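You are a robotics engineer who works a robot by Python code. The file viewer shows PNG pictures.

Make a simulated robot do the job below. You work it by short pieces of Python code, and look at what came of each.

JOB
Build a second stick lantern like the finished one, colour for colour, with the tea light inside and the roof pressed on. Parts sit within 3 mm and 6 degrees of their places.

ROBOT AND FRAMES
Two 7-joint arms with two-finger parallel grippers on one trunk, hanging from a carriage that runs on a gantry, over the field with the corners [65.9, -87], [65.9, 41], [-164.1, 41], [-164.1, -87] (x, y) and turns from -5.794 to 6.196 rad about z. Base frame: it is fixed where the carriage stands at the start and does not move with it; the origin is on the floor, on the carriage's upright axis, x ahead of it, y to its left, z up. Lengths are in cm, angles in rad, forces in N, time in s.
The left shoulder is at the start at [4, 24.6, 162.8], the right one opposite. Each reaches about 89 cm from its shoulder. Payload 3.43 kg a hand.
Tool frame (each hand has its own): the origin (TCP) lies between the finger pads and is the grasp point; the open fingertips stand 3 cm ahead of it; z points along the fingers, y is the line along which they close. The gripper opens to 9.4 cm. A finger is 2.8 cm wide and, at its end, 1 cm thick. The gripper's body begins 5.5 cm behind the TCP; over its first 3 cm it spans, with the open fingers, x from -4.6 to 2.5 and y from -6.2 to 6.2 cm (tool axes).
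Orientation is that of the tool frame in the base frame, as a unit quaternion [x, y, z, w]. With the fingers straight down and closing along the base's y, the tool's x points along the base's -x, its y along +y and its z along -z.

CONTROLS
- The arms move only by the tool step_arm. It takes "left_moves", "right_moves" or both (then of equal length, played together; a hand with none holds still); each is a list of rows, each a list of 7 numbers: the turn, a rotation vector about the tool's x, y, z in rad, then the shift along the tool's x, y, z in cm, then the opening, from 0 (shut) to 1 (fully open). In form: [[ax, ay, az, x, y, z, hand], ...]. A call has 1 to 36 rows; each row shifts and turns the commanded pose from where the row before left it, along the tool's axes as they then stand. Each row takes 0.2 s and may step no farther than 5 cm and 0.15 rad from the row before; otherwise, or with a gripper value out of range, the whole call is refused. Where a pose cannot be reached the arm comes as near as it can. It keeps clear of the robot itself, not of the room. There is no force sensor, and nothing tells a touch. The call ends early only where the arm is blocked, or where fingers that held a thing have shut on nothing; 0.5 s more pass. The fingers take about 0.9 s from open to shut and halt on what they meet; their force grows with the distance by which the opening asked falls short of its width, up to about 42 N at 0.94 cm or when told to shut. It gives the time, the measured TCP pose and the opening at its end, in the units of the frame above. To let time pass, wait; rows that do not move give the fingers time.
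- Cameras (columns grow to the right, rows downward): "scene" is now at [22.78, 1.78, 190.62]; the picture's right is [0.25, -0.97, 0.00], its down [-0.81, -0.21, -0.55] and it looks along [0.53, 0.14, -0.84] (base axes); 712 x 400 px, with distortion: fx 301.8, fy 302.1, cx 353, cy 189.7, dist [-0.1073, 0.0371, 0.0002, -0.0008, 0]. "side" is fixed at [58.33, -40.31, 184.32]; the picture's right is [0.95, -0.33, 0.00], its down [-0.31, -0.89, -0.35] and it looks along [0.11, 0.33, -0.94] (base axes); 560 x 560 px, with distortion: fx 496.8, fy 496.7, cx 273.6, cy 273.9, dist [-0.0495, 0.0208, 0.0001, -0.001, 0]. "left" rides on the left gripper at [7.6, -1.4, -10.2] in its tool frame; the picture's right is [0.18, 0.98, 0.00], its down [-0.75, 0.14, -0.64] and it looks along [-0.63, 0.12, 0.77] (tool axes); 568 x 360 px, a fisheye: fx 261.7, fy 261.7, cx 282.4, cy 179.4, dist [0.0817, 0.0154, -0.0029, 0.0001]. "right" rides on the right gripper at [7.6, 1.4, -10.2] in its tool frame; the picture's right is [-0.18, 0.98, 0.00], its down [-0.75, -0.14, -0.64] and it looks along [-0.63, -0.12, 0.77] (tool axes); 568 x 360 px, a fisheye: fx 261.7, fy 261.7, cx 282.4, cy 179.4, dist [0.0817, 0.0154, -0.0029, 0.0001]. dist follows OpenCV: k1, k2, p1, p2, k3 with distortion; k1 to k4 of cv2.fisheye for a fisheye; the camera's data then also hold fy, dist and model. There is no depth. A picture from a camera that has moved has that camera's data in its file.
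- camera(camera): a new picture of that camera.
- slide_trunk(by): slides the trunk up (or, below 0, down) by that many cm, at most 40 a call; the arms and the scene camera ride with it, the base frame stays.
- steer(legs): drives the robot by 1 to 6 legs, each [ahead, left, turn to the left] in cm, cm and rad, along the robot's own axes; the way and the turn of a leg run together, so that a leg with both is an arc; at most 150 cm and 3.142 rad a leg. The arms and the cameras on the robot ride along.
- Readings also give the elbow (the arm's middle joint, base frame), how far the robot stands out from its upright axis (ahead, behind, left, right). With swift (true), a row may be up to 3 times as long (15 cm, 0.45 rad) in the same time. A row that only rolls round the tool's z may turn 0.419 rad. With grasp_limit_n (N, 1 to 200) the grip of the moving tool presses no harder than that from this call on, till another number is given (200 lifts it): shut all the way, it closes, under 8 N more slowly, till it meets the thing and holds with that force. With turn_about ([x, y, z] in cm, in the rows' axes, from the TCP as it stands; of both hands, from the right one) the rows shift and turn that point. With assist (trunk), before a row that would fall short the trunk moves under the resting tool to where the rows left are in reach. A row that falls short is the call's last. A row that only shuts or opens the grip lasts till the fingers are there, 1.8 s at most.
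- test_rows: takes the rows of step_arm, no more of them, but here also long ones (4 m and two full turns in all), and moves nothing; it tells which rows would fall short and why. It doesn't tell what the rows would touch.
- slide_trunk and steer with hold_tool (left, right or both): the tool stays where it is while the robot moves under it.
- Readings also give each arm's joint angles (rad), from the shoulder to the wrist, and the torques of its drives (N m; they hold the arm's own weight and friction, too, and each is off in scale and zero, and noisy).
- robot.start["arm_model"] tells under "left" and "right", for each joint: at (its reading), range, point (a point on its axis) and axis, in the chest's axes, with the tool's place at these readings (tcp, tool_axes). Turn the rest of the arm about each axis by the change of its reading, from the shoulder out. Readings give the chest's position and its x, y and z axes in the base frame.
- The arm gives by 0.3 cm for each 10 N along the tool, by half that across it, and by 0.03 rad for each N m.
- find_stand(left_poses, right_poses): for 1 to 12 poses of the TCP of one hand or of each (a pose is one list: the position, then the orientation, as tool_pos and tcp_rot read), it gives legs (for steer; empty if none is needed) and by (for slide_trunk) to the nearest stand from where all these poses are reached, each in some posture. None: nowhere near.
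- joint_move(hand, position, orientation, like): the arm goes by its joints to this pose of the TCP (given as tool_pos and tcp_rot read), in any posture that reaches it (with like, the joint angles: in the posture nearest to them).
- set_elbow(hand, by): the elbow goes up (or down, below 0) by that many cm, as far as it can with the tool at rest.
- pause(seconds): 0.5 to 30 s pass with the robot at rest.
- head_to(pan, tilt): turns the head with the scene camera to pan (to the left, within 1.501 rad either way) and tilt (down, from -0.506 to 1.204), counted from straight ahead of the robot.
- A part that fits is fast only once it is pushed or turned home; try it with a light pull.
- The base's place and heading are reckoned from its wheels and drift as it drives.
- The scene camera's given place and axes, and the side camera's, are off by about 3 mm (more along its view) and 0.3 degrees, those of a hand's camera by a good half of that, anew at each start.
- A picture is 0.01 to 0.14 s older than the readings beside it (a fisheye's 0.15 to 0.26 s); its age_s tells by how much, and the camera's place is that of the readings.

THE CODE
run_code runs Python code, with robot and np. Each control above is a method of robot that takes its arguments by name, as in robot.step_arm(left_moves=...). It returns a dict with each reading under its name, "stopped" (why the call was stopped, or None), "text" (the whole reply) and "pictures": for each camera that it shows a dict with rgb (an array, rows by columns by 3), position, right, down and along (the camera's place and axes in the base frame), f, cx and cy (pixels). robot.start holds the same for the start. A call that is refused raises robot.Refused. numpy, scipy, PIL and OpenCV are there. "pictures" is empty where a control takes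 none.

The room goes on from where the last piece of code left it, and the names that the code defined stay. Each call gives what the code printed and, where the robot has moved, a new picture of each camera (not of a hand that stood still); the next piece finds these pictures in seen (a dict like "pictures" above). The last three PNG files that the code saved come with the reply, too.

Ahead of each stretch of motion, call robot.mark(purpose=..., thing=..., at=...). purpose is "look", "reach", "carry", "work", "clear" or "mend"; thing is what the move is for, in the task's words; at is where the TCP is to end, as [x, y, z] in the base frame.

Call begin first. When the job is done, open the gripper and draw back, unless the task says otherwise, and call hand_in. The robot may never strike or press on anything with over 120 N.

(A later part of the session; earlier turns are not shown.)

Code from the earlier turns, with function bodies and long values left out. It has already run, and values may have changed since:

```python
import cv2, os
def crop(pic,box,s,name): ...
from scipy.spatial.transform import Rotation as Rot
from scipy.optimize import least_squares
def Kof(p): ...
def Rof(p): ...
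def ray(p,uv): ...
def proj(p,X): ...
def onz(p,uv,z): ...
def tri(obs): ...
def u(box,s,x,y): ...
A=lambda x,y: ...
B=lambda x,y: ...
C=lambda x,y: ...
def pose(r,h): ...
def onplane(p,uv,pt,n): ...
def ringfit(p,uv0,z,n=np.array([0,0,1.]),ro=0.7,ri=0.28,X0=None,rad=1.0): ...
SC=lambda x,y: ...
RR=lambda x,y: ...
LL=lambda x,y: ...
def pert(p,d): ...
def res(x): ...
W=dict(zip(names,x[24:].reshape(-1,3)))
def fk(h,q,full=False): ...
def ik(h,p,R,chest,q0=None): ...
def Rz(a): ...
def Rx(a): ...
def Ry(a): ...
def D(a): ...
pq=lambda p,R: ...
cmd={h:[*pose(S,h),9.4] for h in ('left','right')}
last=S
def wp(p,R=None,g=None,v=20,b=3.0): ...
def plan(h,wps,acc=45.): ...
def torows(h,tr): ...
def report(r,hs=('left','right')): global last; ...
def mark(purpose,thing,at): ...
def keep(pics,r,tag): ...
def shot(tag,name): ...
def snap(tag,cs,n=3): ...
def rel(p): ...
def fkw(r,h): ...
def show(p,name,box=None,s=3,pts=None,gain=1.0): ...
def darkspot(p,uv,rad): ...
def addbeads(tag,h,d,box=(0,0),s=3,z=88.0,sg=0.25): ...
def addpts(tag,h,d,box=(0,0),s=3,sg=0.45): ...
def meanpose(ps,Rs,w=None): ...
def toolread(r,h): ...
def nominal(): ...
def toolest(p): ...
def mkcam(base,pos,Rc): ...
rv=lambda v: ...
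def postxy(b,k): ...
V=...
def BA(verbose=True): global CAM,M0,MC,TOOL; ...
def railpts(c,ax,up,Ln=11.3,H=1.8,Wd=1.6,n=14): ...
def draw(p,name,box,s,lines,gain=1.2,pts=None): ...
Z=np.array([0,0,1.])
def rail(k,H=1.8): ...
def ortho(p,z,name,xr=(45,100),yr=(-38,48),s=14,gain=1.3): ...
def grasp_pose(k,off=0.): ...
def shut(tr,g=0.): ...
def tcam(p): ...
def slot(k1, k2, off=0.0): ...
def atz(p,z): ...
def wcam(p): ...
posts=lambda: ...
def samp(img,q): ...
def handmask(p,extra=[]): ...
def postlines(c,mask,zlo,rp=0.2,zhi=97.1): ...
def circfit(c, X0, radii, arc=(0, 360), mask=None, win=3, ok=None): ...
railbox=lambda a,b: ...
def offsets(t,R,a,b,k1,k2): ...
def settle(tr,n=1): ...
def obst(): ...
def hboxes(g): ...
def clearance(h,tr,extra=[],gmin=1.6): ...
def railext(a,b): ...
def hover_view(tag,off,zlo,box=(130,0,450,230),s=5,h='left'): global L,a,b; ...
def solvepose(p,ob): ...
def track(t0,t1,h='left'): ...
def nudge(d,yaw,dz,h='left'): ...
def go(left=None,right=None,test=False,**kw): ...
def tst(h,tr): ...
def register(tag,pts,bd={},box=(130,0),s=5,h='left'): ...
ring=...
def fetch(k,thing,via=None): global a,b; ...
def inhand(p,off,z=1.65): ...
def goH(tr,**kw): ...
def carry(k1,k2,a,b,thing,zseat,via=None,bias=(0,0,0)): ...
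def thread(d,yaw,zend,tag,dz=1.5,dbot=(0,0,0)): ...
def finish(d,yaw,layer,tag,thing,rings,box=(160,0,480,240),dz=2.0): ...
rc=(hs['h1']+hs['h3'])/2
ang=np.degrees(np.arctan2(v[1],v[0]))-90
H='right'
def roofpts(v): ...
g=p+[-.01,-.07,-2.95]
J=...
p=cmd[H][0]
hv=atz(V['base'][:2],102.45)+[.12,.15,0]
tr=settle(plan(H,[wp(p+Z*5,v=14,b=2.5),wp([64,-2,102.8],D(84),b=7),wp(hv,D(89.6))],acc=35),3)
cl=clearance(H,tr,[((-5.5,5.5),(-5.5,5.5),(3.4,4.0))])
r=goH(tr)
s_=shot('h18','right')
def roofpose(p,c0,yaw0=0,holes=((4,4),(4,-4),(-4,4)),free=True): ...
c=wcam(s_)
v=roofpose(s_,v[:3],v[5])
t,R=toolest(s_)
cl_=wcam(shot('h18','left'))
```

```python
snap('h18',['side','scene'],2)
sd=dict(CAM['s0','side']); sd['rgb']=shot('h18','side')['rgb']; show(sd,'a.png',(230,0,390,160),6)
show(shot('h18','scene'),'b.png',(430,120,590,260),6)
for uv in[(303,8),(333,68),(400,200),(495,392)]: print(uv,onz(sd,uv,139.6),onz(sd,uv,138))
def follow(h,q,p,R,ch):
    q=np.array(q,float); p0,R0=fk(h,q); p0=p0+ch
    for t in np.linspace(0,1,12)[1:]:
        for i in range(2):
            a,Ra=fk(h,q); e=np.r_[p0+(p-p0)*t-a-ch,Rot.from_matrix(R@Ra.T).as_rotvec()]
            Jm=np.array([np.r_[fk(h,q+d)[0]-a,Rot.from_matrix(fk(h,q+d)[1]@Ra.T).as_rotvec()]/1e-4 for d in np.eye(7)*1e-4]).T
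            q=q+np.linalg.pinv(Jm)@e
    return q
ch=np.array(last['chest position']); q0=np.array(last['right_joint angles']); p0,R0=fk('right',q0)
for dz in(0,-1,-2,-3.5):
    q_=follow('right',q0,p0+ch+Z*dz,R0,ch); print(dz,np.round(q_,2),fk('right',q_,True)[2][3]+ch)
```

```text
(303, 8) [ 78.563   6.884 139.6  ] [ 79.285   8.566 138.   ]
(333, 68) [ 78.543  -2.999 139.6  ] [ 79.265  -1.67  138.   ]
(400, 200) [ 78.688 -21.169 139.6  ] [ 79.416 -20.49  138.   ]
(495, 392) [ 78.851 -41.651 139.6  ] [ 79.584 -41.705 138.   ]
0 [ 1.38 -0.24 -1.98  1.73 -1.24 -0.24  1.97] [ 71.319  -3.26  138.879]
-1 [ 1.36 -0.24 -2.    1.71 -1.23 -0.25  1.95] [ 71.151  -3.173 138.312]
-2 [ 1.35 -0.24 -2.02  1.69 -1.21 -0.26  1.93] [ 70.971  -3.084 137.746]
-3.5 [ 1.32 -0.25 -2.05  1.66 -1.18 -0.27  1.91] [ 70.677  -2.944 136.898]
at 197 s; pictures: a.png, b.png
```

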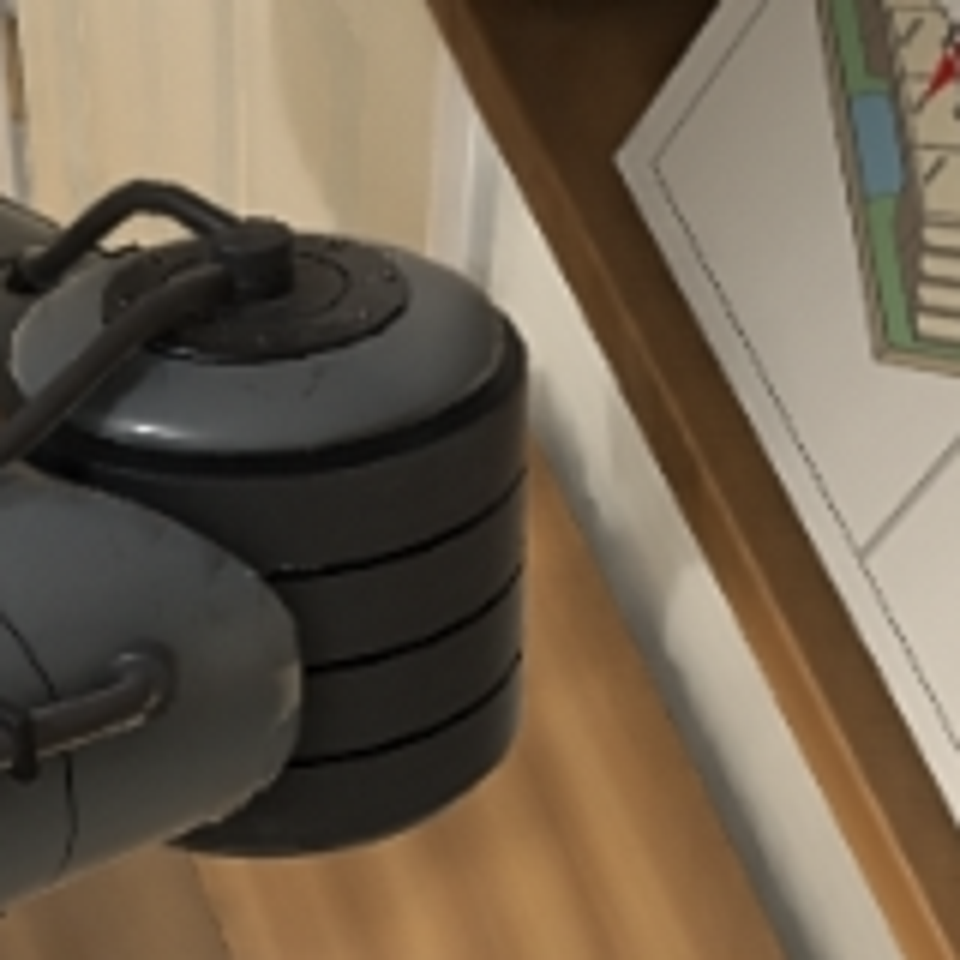

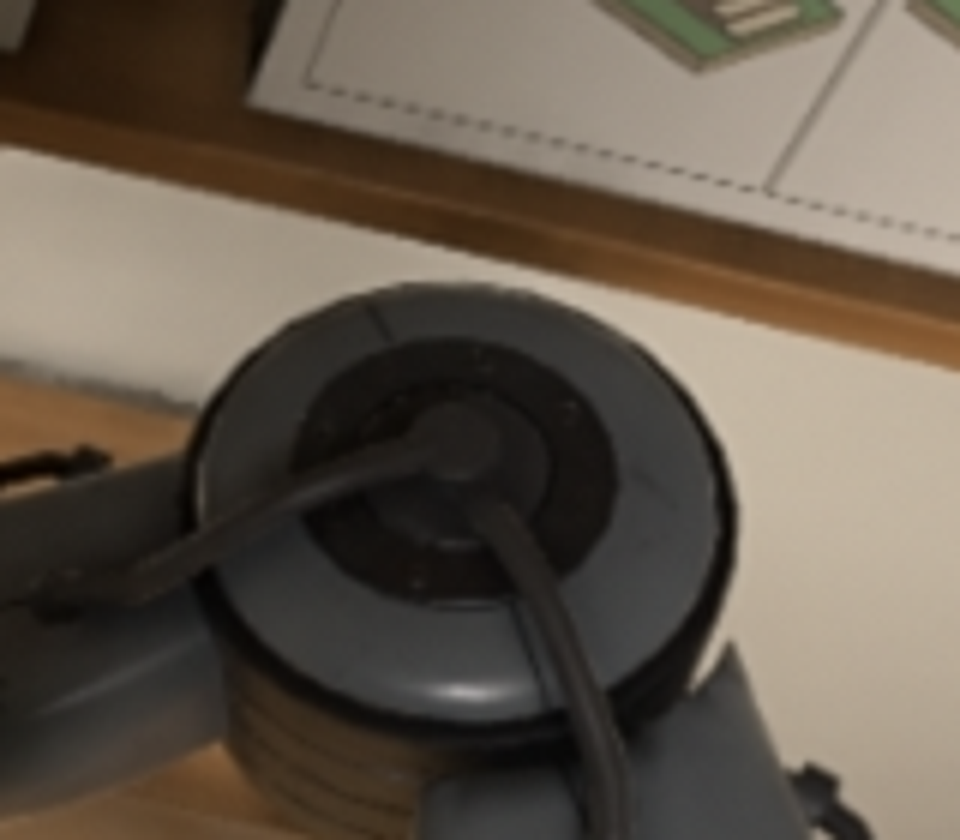

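```python
L=[]
T=register('h18',dict(j4=(375,134),j4e=(526,92),j1e=(887,16)),h='right')
HP={'p1':(4,4),'p4':(4,-4),'p2':(-4,4),'p3':(-4,-4)}
def roofoff(t,R,v):
    E=[];Xs=[]
    for k,hx in HP.items():
        X=t+R@(v[:3]+rv(v[3:])@[*hx,.55]); E.append(W[k+'top']-X); Xs.append(X-t); print(k,E[-1])
    E=np.array(E);Xs=np.array(Xs); yaw=np.cross(Xs,E-E.mean(0))[:,2].sum()/128; print('mean',E.mean(0),'yaw',yaw); return E.mean(0)*[1,1,0],yaw
roofoff(*toolest(s_),v); d,yaw=roofoff(*T,v)
c=wcam(shot('h16','left')); show(c,'a.png',(0,140,110,250),9,{k:proj(c,W[k+'top']) for k in('p2','p3')},1.3)
show(shot('h18','left'),'b.png',(0,140,110,250),9,None,1.3)
```

```text
pose corr [-0.001  0.    -0.002 -0.01  -0.047 -0.003] res [-0.4 -0.7  0.3 -0.3  0.   0.7]
p1 [ 0.025  0.106 -0.958]
p4 [ 0.028  0.085 -0.939]
p2 [ 0.047  0.109 -0.901]
p3 [ 0.049  0.087 -0.883]
mean [ 0.037  0.097 -0.92 ] yaw -0.0026732217169951125
p1 [ 0.043  0.148 -0.958]
p4 [ 0.045  0.141 -0.938]
p2 [ 0.05   0.151 -0.896]
p3 [ 0.052  0.144 -0.876]
mean [ 0.048  0.146 -0.917] yaw -0.0008435384508763068
at 197 s; pictures: a.png, b.png
```

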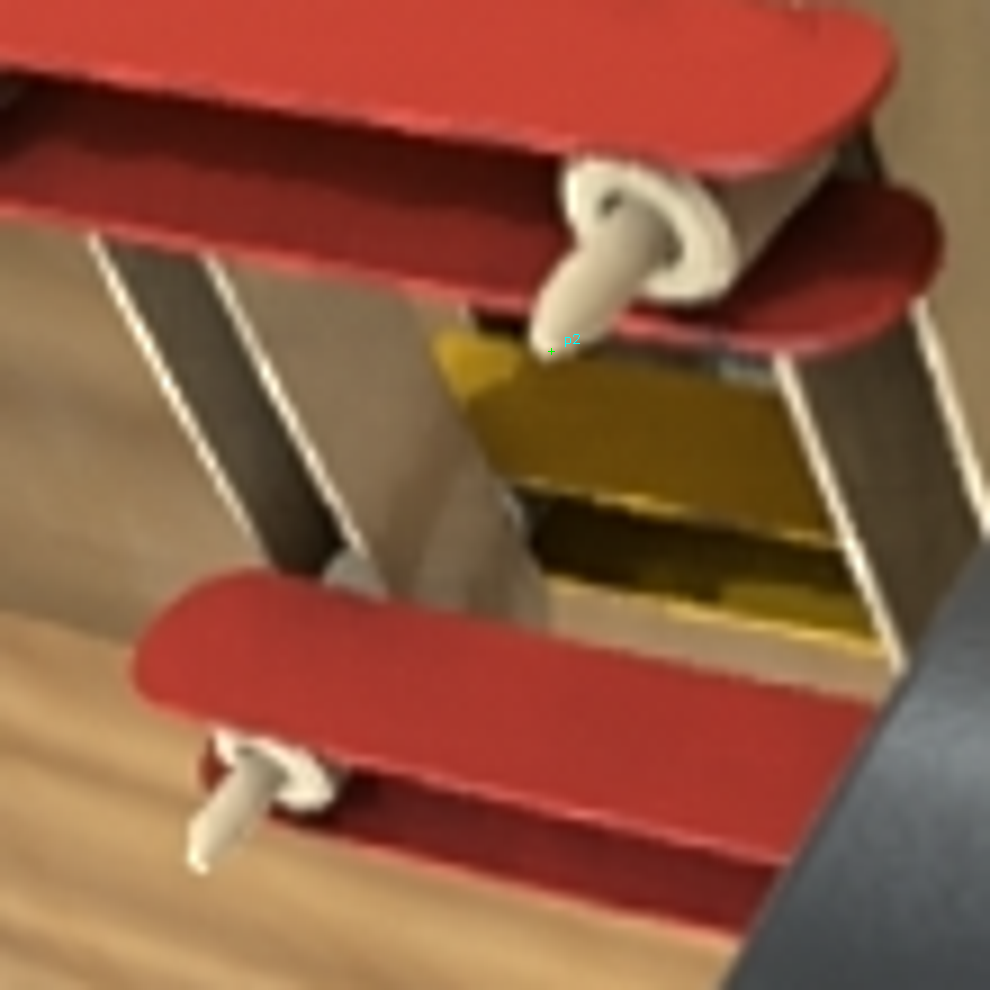

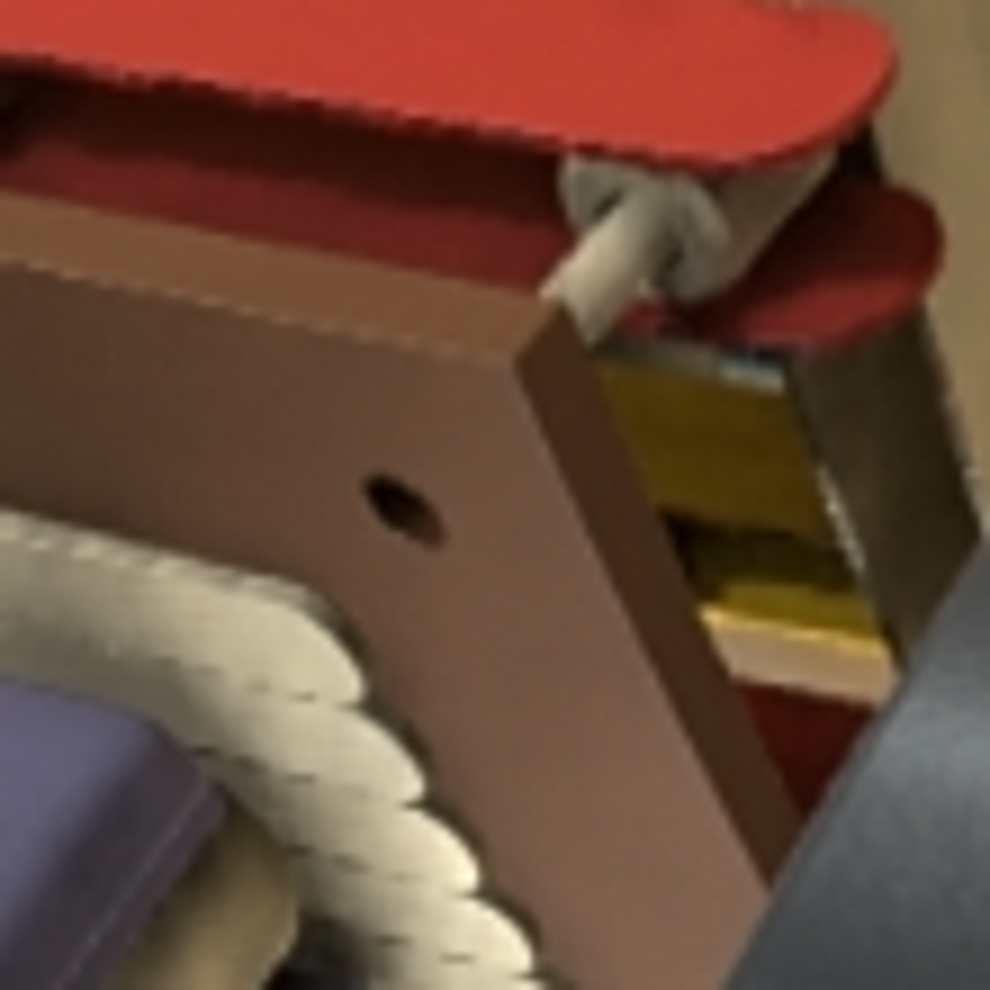

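```python
cl_=wcam(shot('h18','left')); U=lambda x,y:u((0,140),9,x,y)
tipL=onz(cl_,U(546,350),97.77); zt=T[0][2]-v[2]-.03; print(tipL,onz(cl_,U(402,510),zt))
ct=onz(cl_,U(515,365),zt); print(ct,[(th,proj(cl_,ct-Z*th)-U(560,303)) for th in(.5,.6,.7)])
r=nudge(np.array([.03,.13,0]),0,.55,h='right'); snap('k18',['right','left']); s_=shot('k18','right'); v=roofpose(s_,v[:3],v[5])
T=track('h18','k18','right'); d,yaw=roofoff(*T,v); print(r['right_elbow'],r['right_joint torques'])
cl_=wcam(shot('k18','left')); X,rr_,n=circfit(cl_,atz(tipL,T[0][2]-v[2]-.03),[(.29,1)]); print('left view: tip - hole',tipL-X,rr_,n)
show(s_,'a.png',(170,20,390,200),6,None,1.5)
```

```text
[55.99  24.869 97.77 ] [56.108 24.676 99.205]
[54.624 26.249 99.205] [(0.5, array([0.471, 0.617])), (0.6, array([ 1.544, -0.601])), (0.7, array([ 2.61 , -1.807]))]
t 197.7 stopped None chest [35.88, 10.64, 146.25]
  right [ 60.09  21.07 102.22] err [-0.028 -0.127  0.32 ] rot [-0.004  0.004  0.004] gap 2.08 q [ 1.37 -0.24 -1.99  1.71 -1.24 -0.24  1.96]
roof in tool [-0.002  0.007  3.38   0.005  0.009 -0.002] [([346.7, 55.4], array([0.279]), 43), ([199.2, 83.9], array([0.309]), 45), ([352.6, 173.5], array([0.291]), 42)] [-0.1  0.   0.  -0.   0.   0.1  0.3  0.4]
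pose corr [-0.001 -0.    -0.     0.013 -0.08   0.006] res [-0.6 -0.5  0.4  0.1]
p1 [-0.045 -0.055 -0.538]
p4 [-0.042 -0.064 -0.54 ]
p2 [-0.036 -0.051 -0.423]
p3 [-0.033 -0.06  -0.425]
mean [-0.039 -0.058 -0.481] yaw -0.0011102745825835115
[71.17, -3.1, 138.41] [14.78, -2.36, 8.51, 2.08, -0.06, 0.08, 0.04]
left view: tip - hole [-0.049 -0.128 -0.999] [0.287] 45
at 198 s; pictures: scene, right, side, a.png
```

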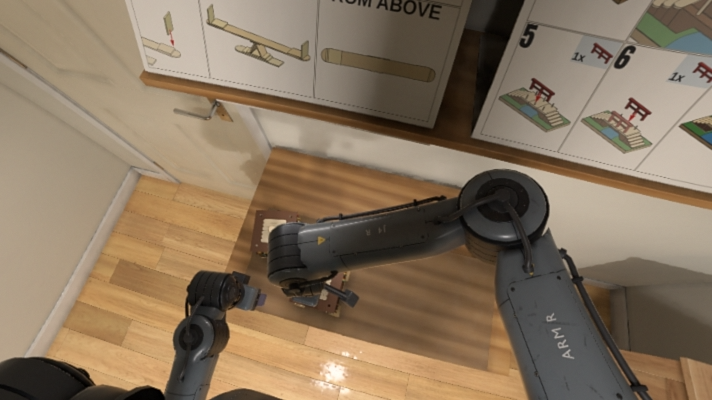

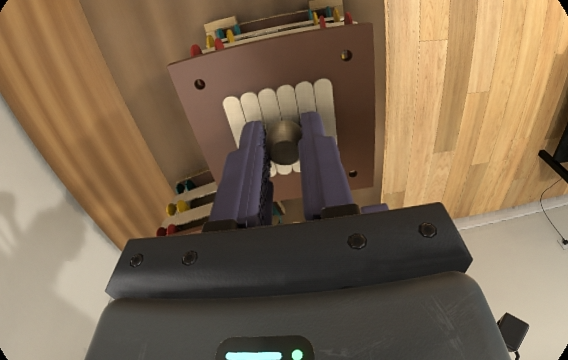

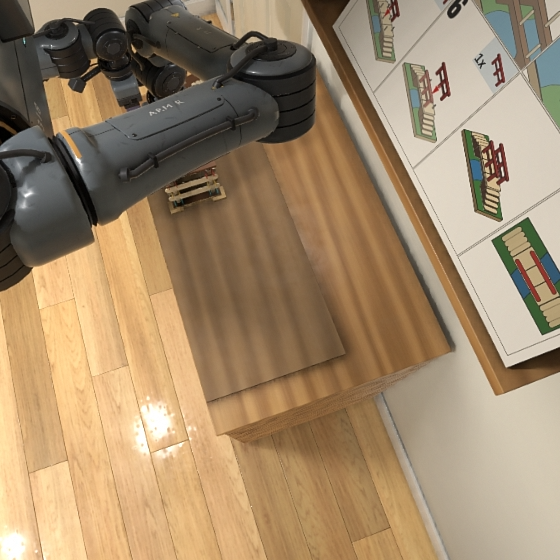

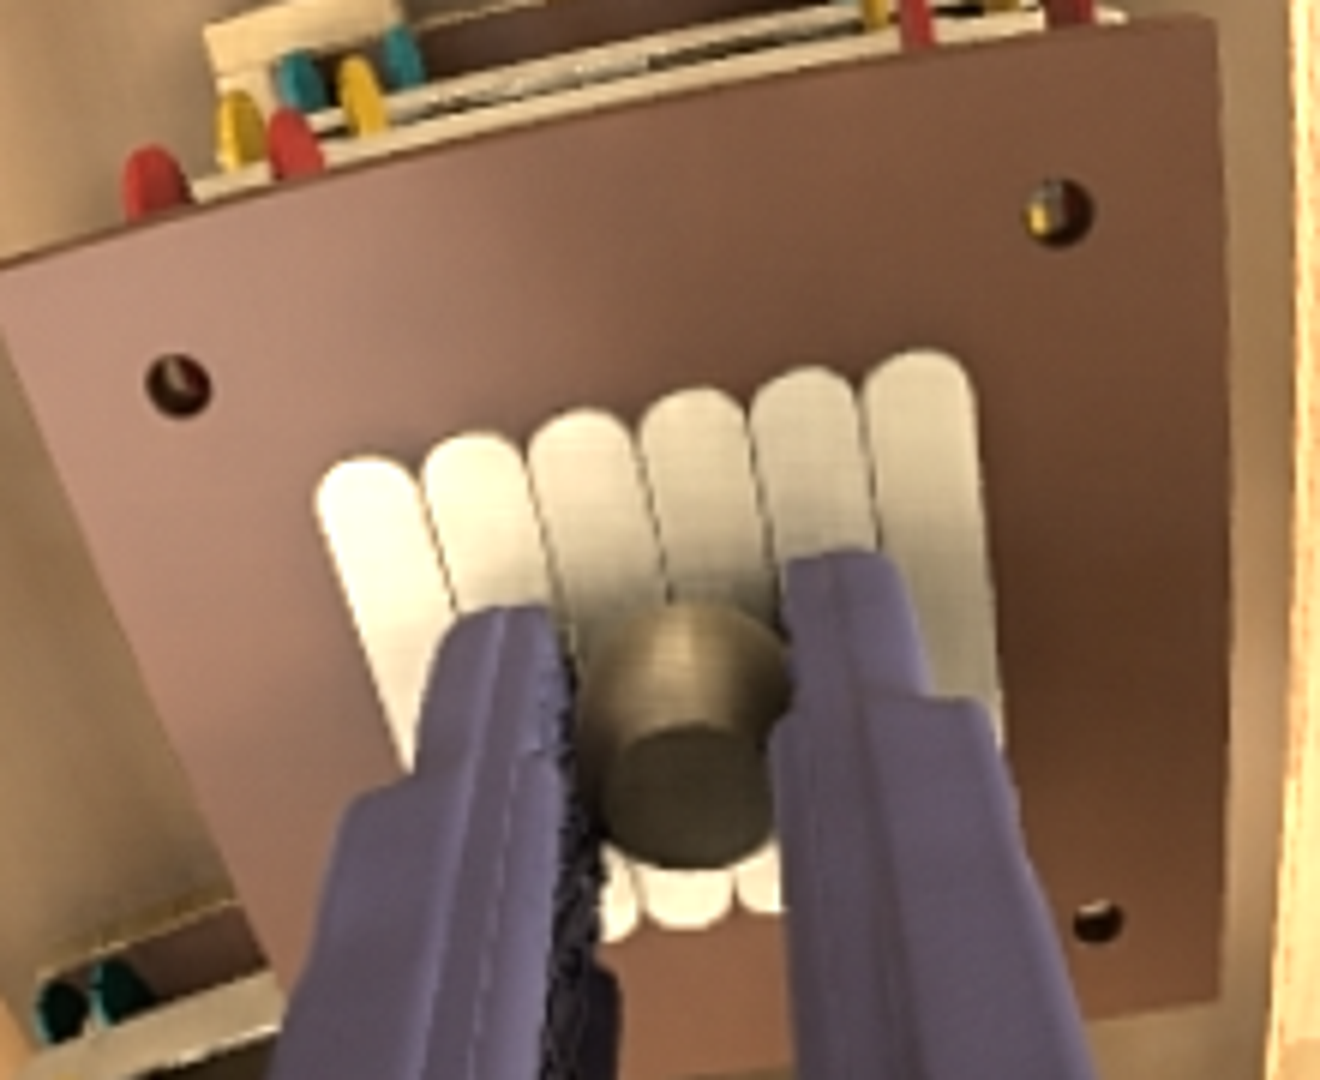

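```python
def force(r,r0,h='right'):
    q=np.array(r[h+'_joint angles']); a=fk(h,q)[0]; Jm=np.array([(fk(h,q+d)[0]-a)/1e-4/100 for d in np.eye(7)*1e-4])
    return np.linalg.lstsq(Jm,np.array(r[h+'_joint torques'])-r0[h+'_joint torques'],rcond=None)[0]
rfree=r
def roofcheck(tag):
    global v
    snap(tag,['right','left']); s_=shot(tag,'right'); t,R=toolest(s_); print('force',force(last,rfree),'tool',t,'elbow',last['right_elbow'])
    show(s_,'a.png',(160,10,390,200),6,None,1.5); cl_=wcam(shot(tag,'left'))
    show(cl_,'b.png',(0,50,180,250),6,{f'{z}':proj(cl_,atz(tipL+[-1.5,1.5,0],z)) for z in(97.0,97.5)},1.3)
p,R,_=cmd[H]; p=p+[-.04,-.05,0]
r=goH(settle(plan(H,[wp(p-Z*.2,v=1.5,b=.1),wp(p-Z*1.3,v=1.5)]),2)); roofcheck('i18')
```

```text
t 199.2 stopped None chest [35.88, 10.64, 146.25]
  right [ 59.92  20.93 100.92] err [-0.158 -0.217  0.32 ] rot [-0.004  0.004  0.004] gap 2.08 q [ 1.35 -0.24 -2.01  1.69 -1.21 -0.26  1.93]
force [ 0.127 -0.228 -1.28 ] tool [ 59.943  20.965 100.897] elbow [71.03, -3.2, 137.96]
at 199 s; pictures: scene, right, side, a.png, b.png
```

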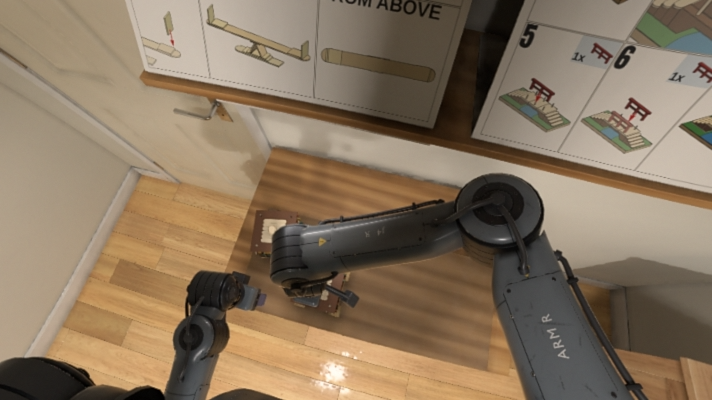

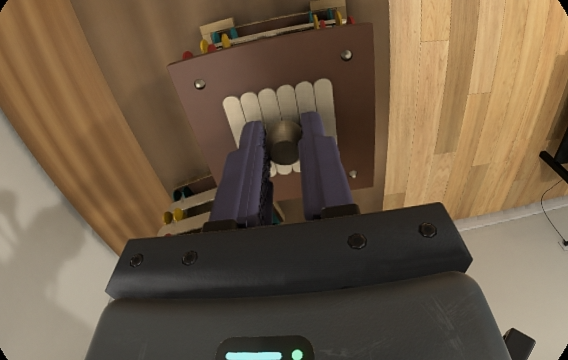

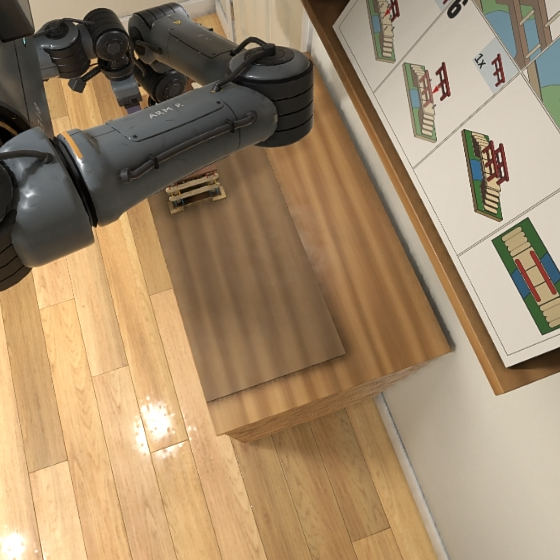

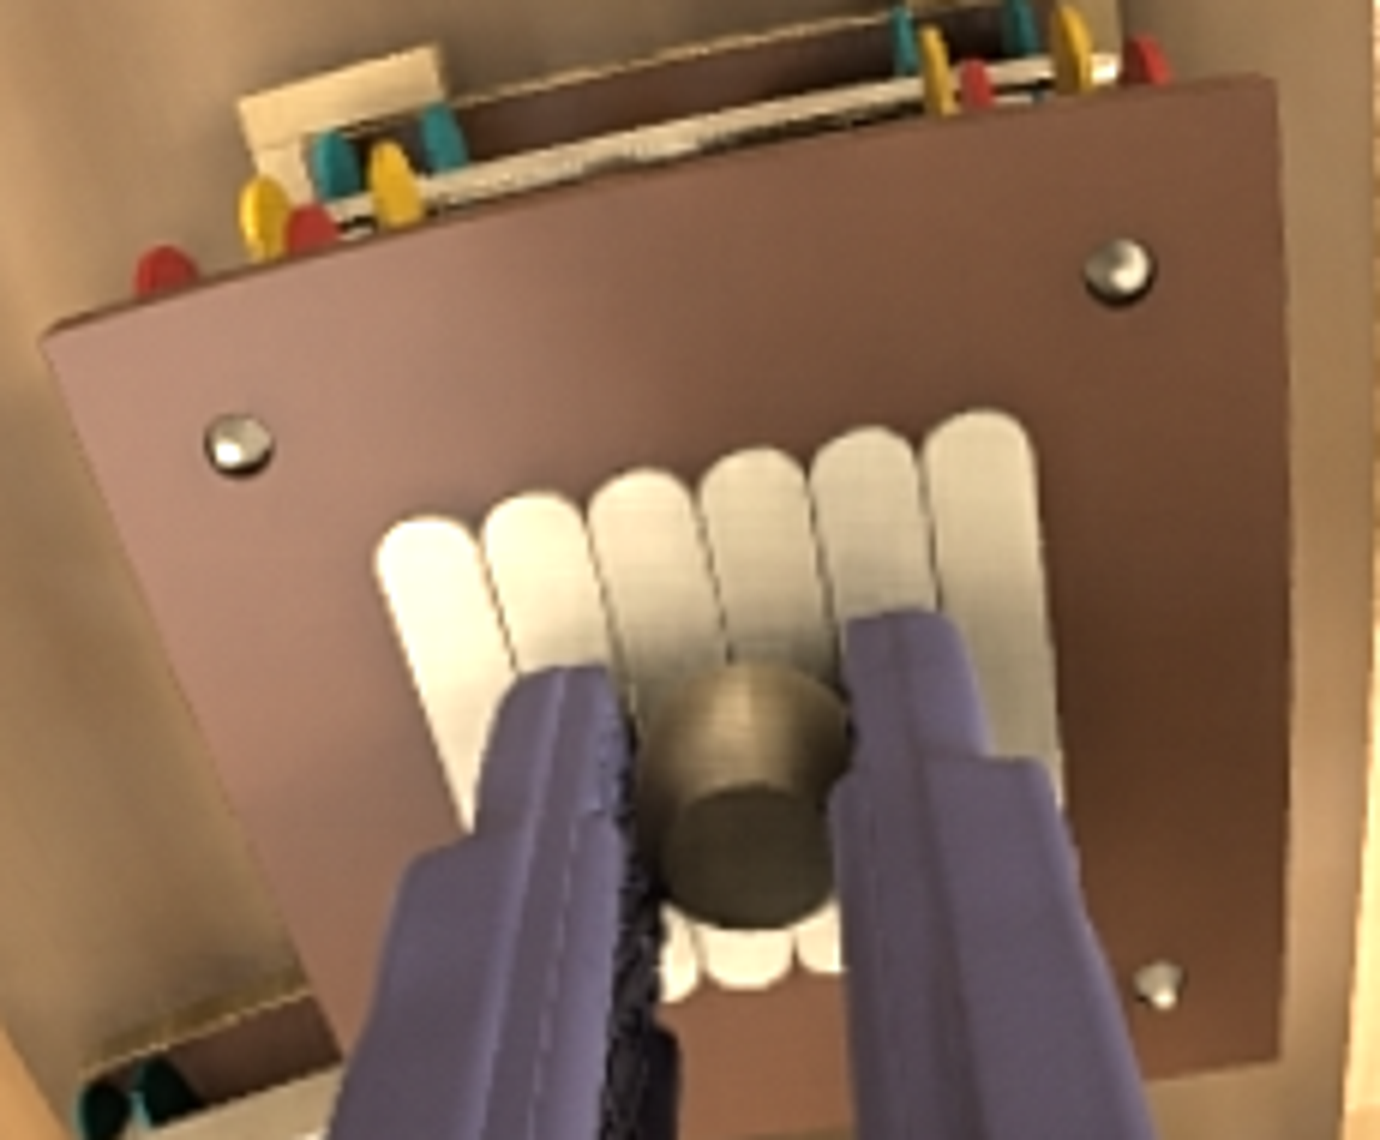

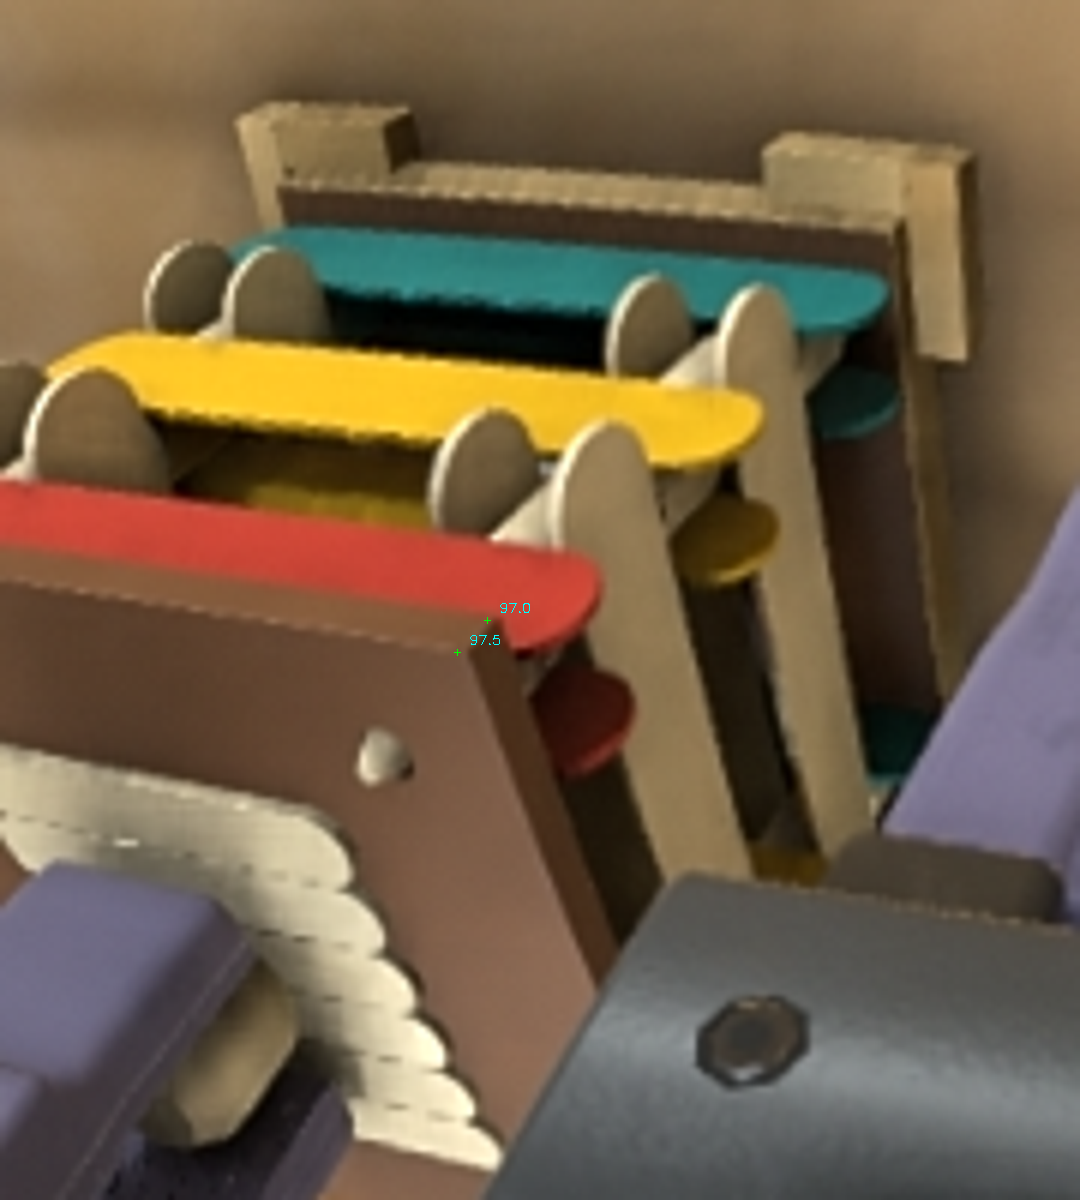

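```python
p,R,_=cmd[H]; mark('work','roof',atz(p,100.5))
r=goH(settle(plan(H,[wp(p-Z*1.0,v=1.2)]),3)); roofcheck('p18')
```

```text
t 200.9 stopped None chest [35.9, 10.63, 146.25]
  right [ 59.91  20.95 100.36] err [-0.168 -0.197  0.76 ] rot [-0.004  0.004  0.004] gap 2.08 q [ 1.34 -0.25 -2.02  1.68 -1.21 -0.26  1.93]
force [  0.918   3.074 -18.171] tool [ 59.92   21.035 100.367] elbow [71.01, -3.3, 137.31]
at 201 s; pictures: scene, right, side, a.png, b.png
```

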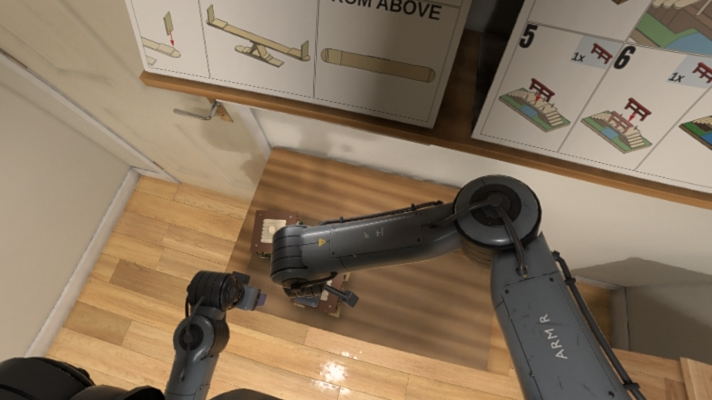

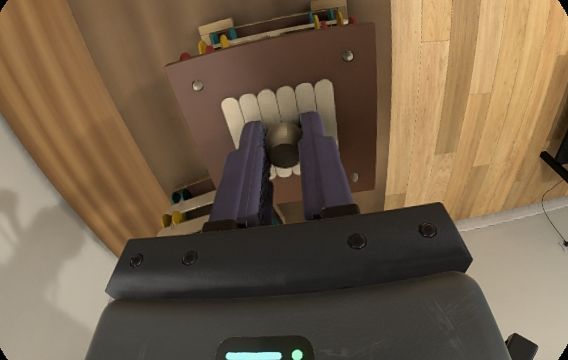

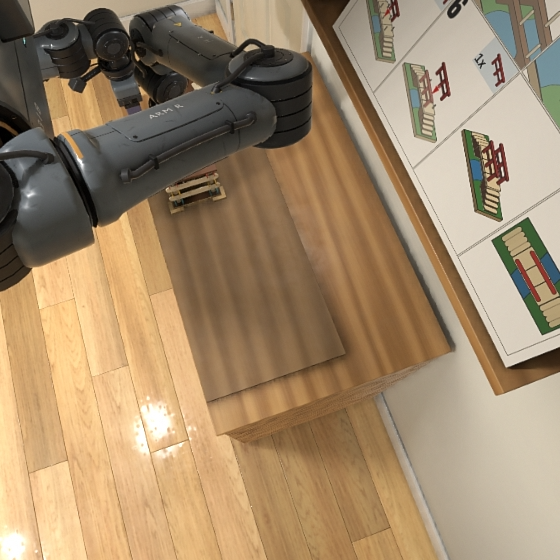

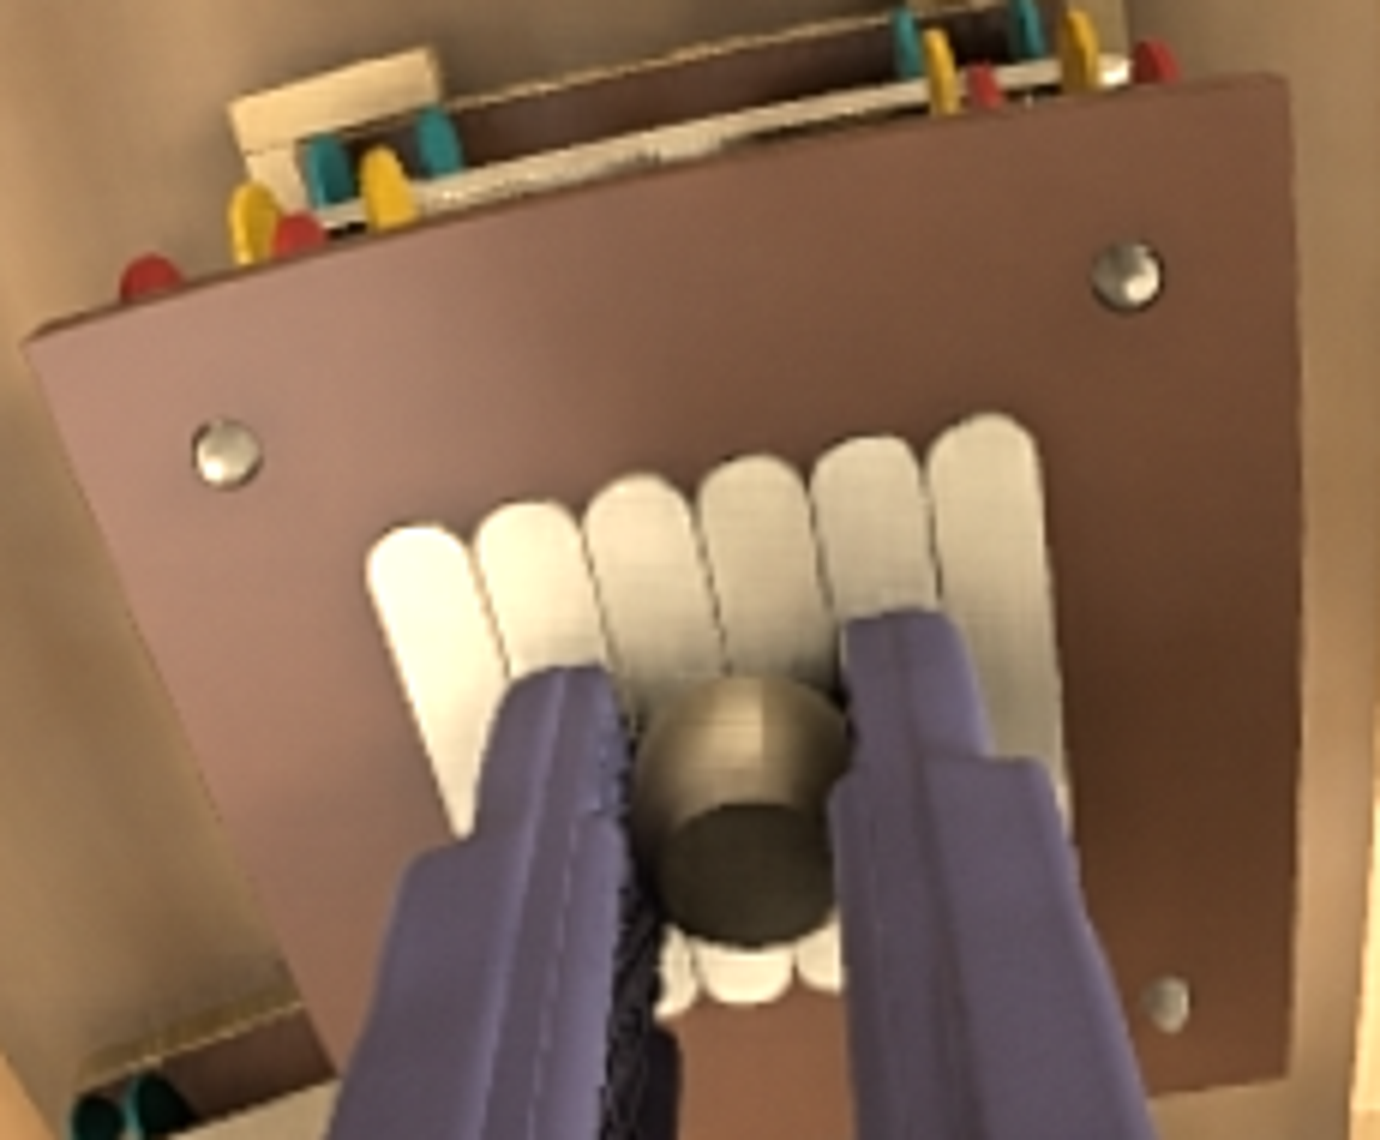

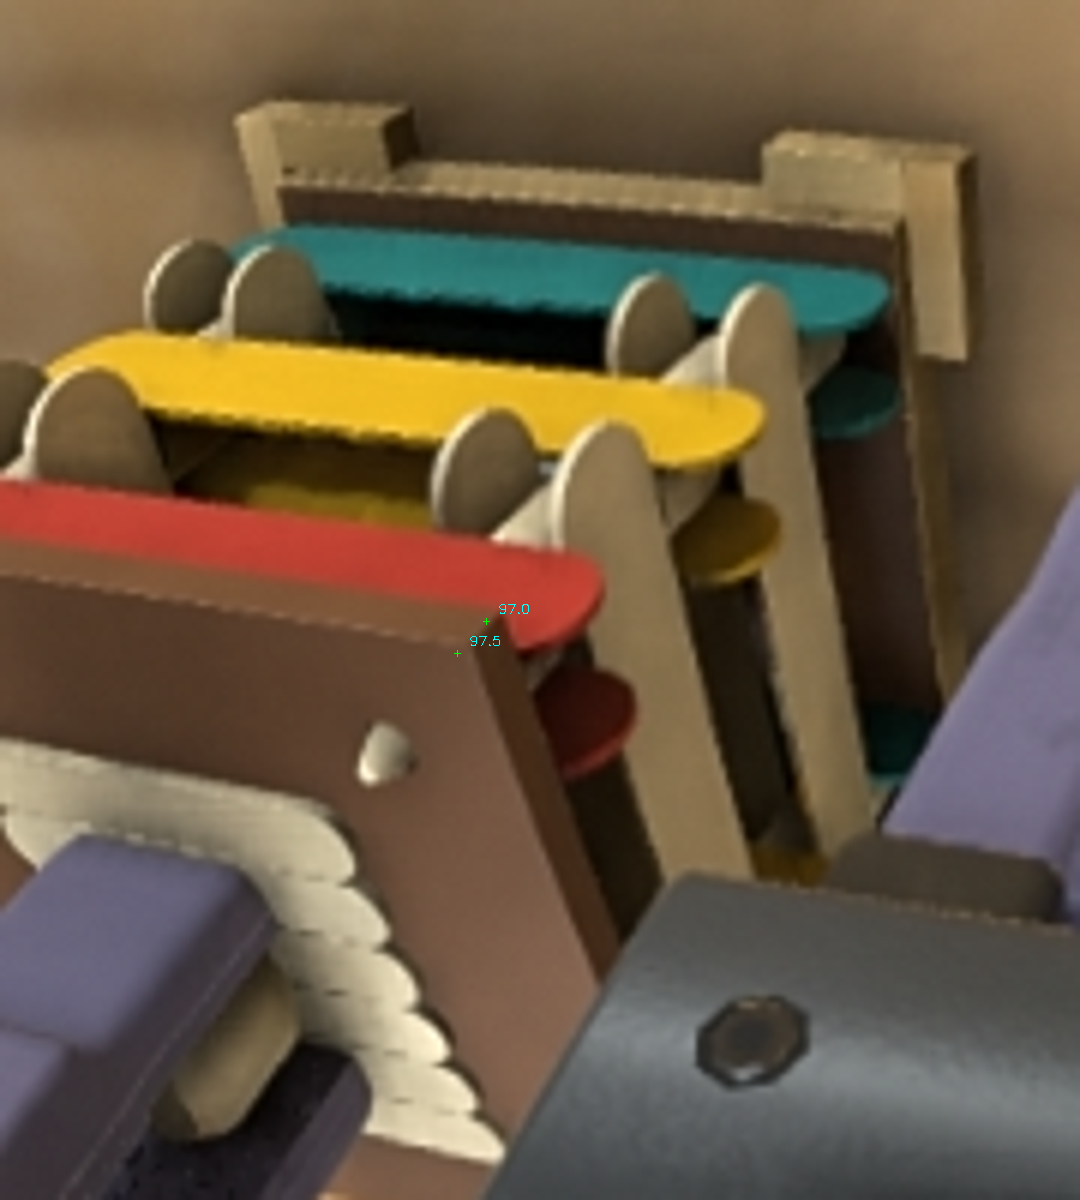

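```python
c=wcam(shot('h16','left'))
for xy in[(100,78),(400,128),(550,152)]: print('outer red top',onplane(c,U(*xy),[tipL[0]-.66,0,0],np.array([1.,0,0])))
for xy in[(100,232),(400,292)]: print('inner red top',onplane(c,U(*xy),[tipL[0]+.85,0,0],np.array([1.,0,0])))
show(shot('h10','left'),'a.png',(380,160,460,240),12,None,1.3)
show(shot('d11','right'),'b.png',(440,110,568,260),7,None,1.3)
```

```text
outer red top [55.33  19.9   96.554]
outer red top [55.33  22.953 96.578]
outer red top [55.33  24.309 96.582]
inner red top [56.84  19.084 96.612]
inner red top [56.84  22.322 96.653]
at 201 s; pictures: a.png, b.png
```

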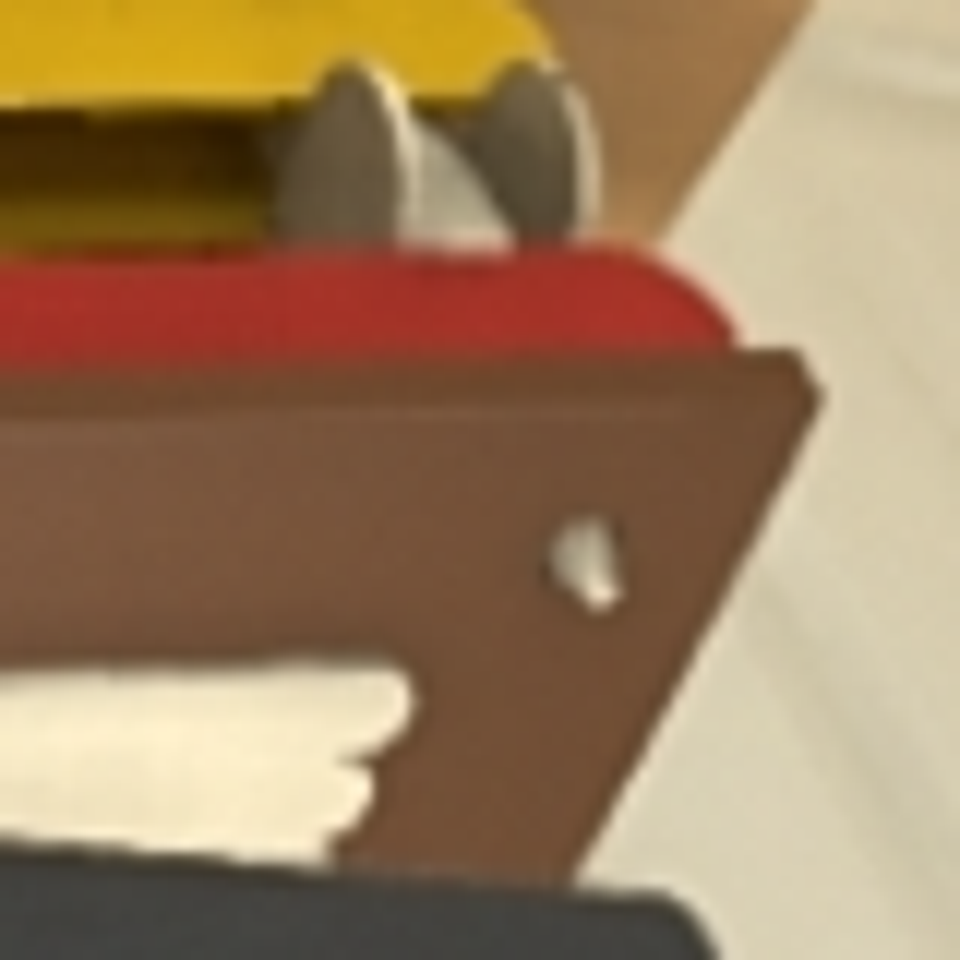

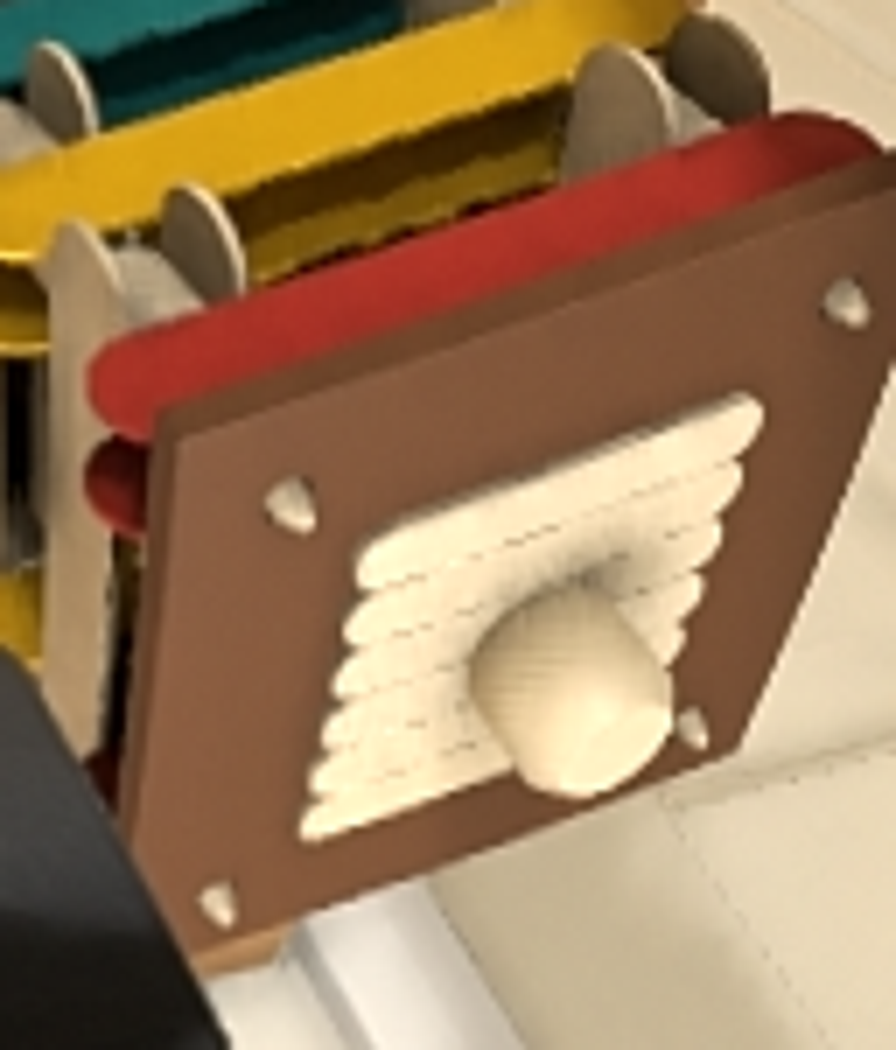

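```python
p,R,_=cmd[H]
r=goH(settle(plan(H,[wp(p-Z*.7,v=1.0)]),3)); roofcheck('p19')
def flow(t0,t1,pts,cam='left'):
    g=lambda t:np.asarray(shot(t,cam)['rgb']).mean(2).astype(np.uint8); q0=np.float32(list(pts.values()))
    q,st,_=cv2.calcOpticalFlowPyrLK(g(t0),g(t1),q0,None,winSize=(9,9),maxLevel=1); print(t0,t1,{k:np.round(x,2).tolist() for k,x in zip(pts,(q-q0).astype(float))})
UU=lambda x,y:u((0,50),6,x,y)
FP=dict(roofstick=UU(345,850),roofstick2=UU(440,1060),roofcorner=UU(480,640),nat=UU(605,425),yel=UU(760,412),teal=UU(885,295),basec=UU(900,225),jig=UU(965,155))
flow('i18','p18',FP); flow('p18','p19',FP)
```

```text
t 202.4 stopped None chest [35.91, 10.61, 146.26]
  right [ 59.92  20.97 100.31] err [-0.158 -0.177  1.41 ] rot [-0.004  0.004  0.001] gap 2.08 q [ 1.33 -0.25 -2.02  1.67 -1.21 -0.26  1.93]
force [  2.748   6.398 -33.364] tool [ 59.954  21.035 100.321] elbow [71.01, -3.3, 137.31]
i18 p18 {'roofstick': [0.38, -0.75], 'roofstick2': [0.15, -0.97], 'roofcorner': [0.54, -1.39], 'nat': [0.02, -0.04], 'yel': [-0.19, 0.08], 'teal': [-0.01, 0.07], 'basec': [0.1, -0.54], 'jig': [-0.16, -0.2]}
p18 p19 {'roofstick': [0.41, -0.22], 'roofstick2': [0.49, 0.02], 'roofcorner': [0.71, -0.1], 'nat': [0.65, -0.17], 'yel': [0.47, -0.01], 'teal': [0.33, -0.07], 'basec': [0.62, -0.47], 'jig': [0.34, -0.06]}
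at 202 s; pictures: scene, side, a.png, b.png
```

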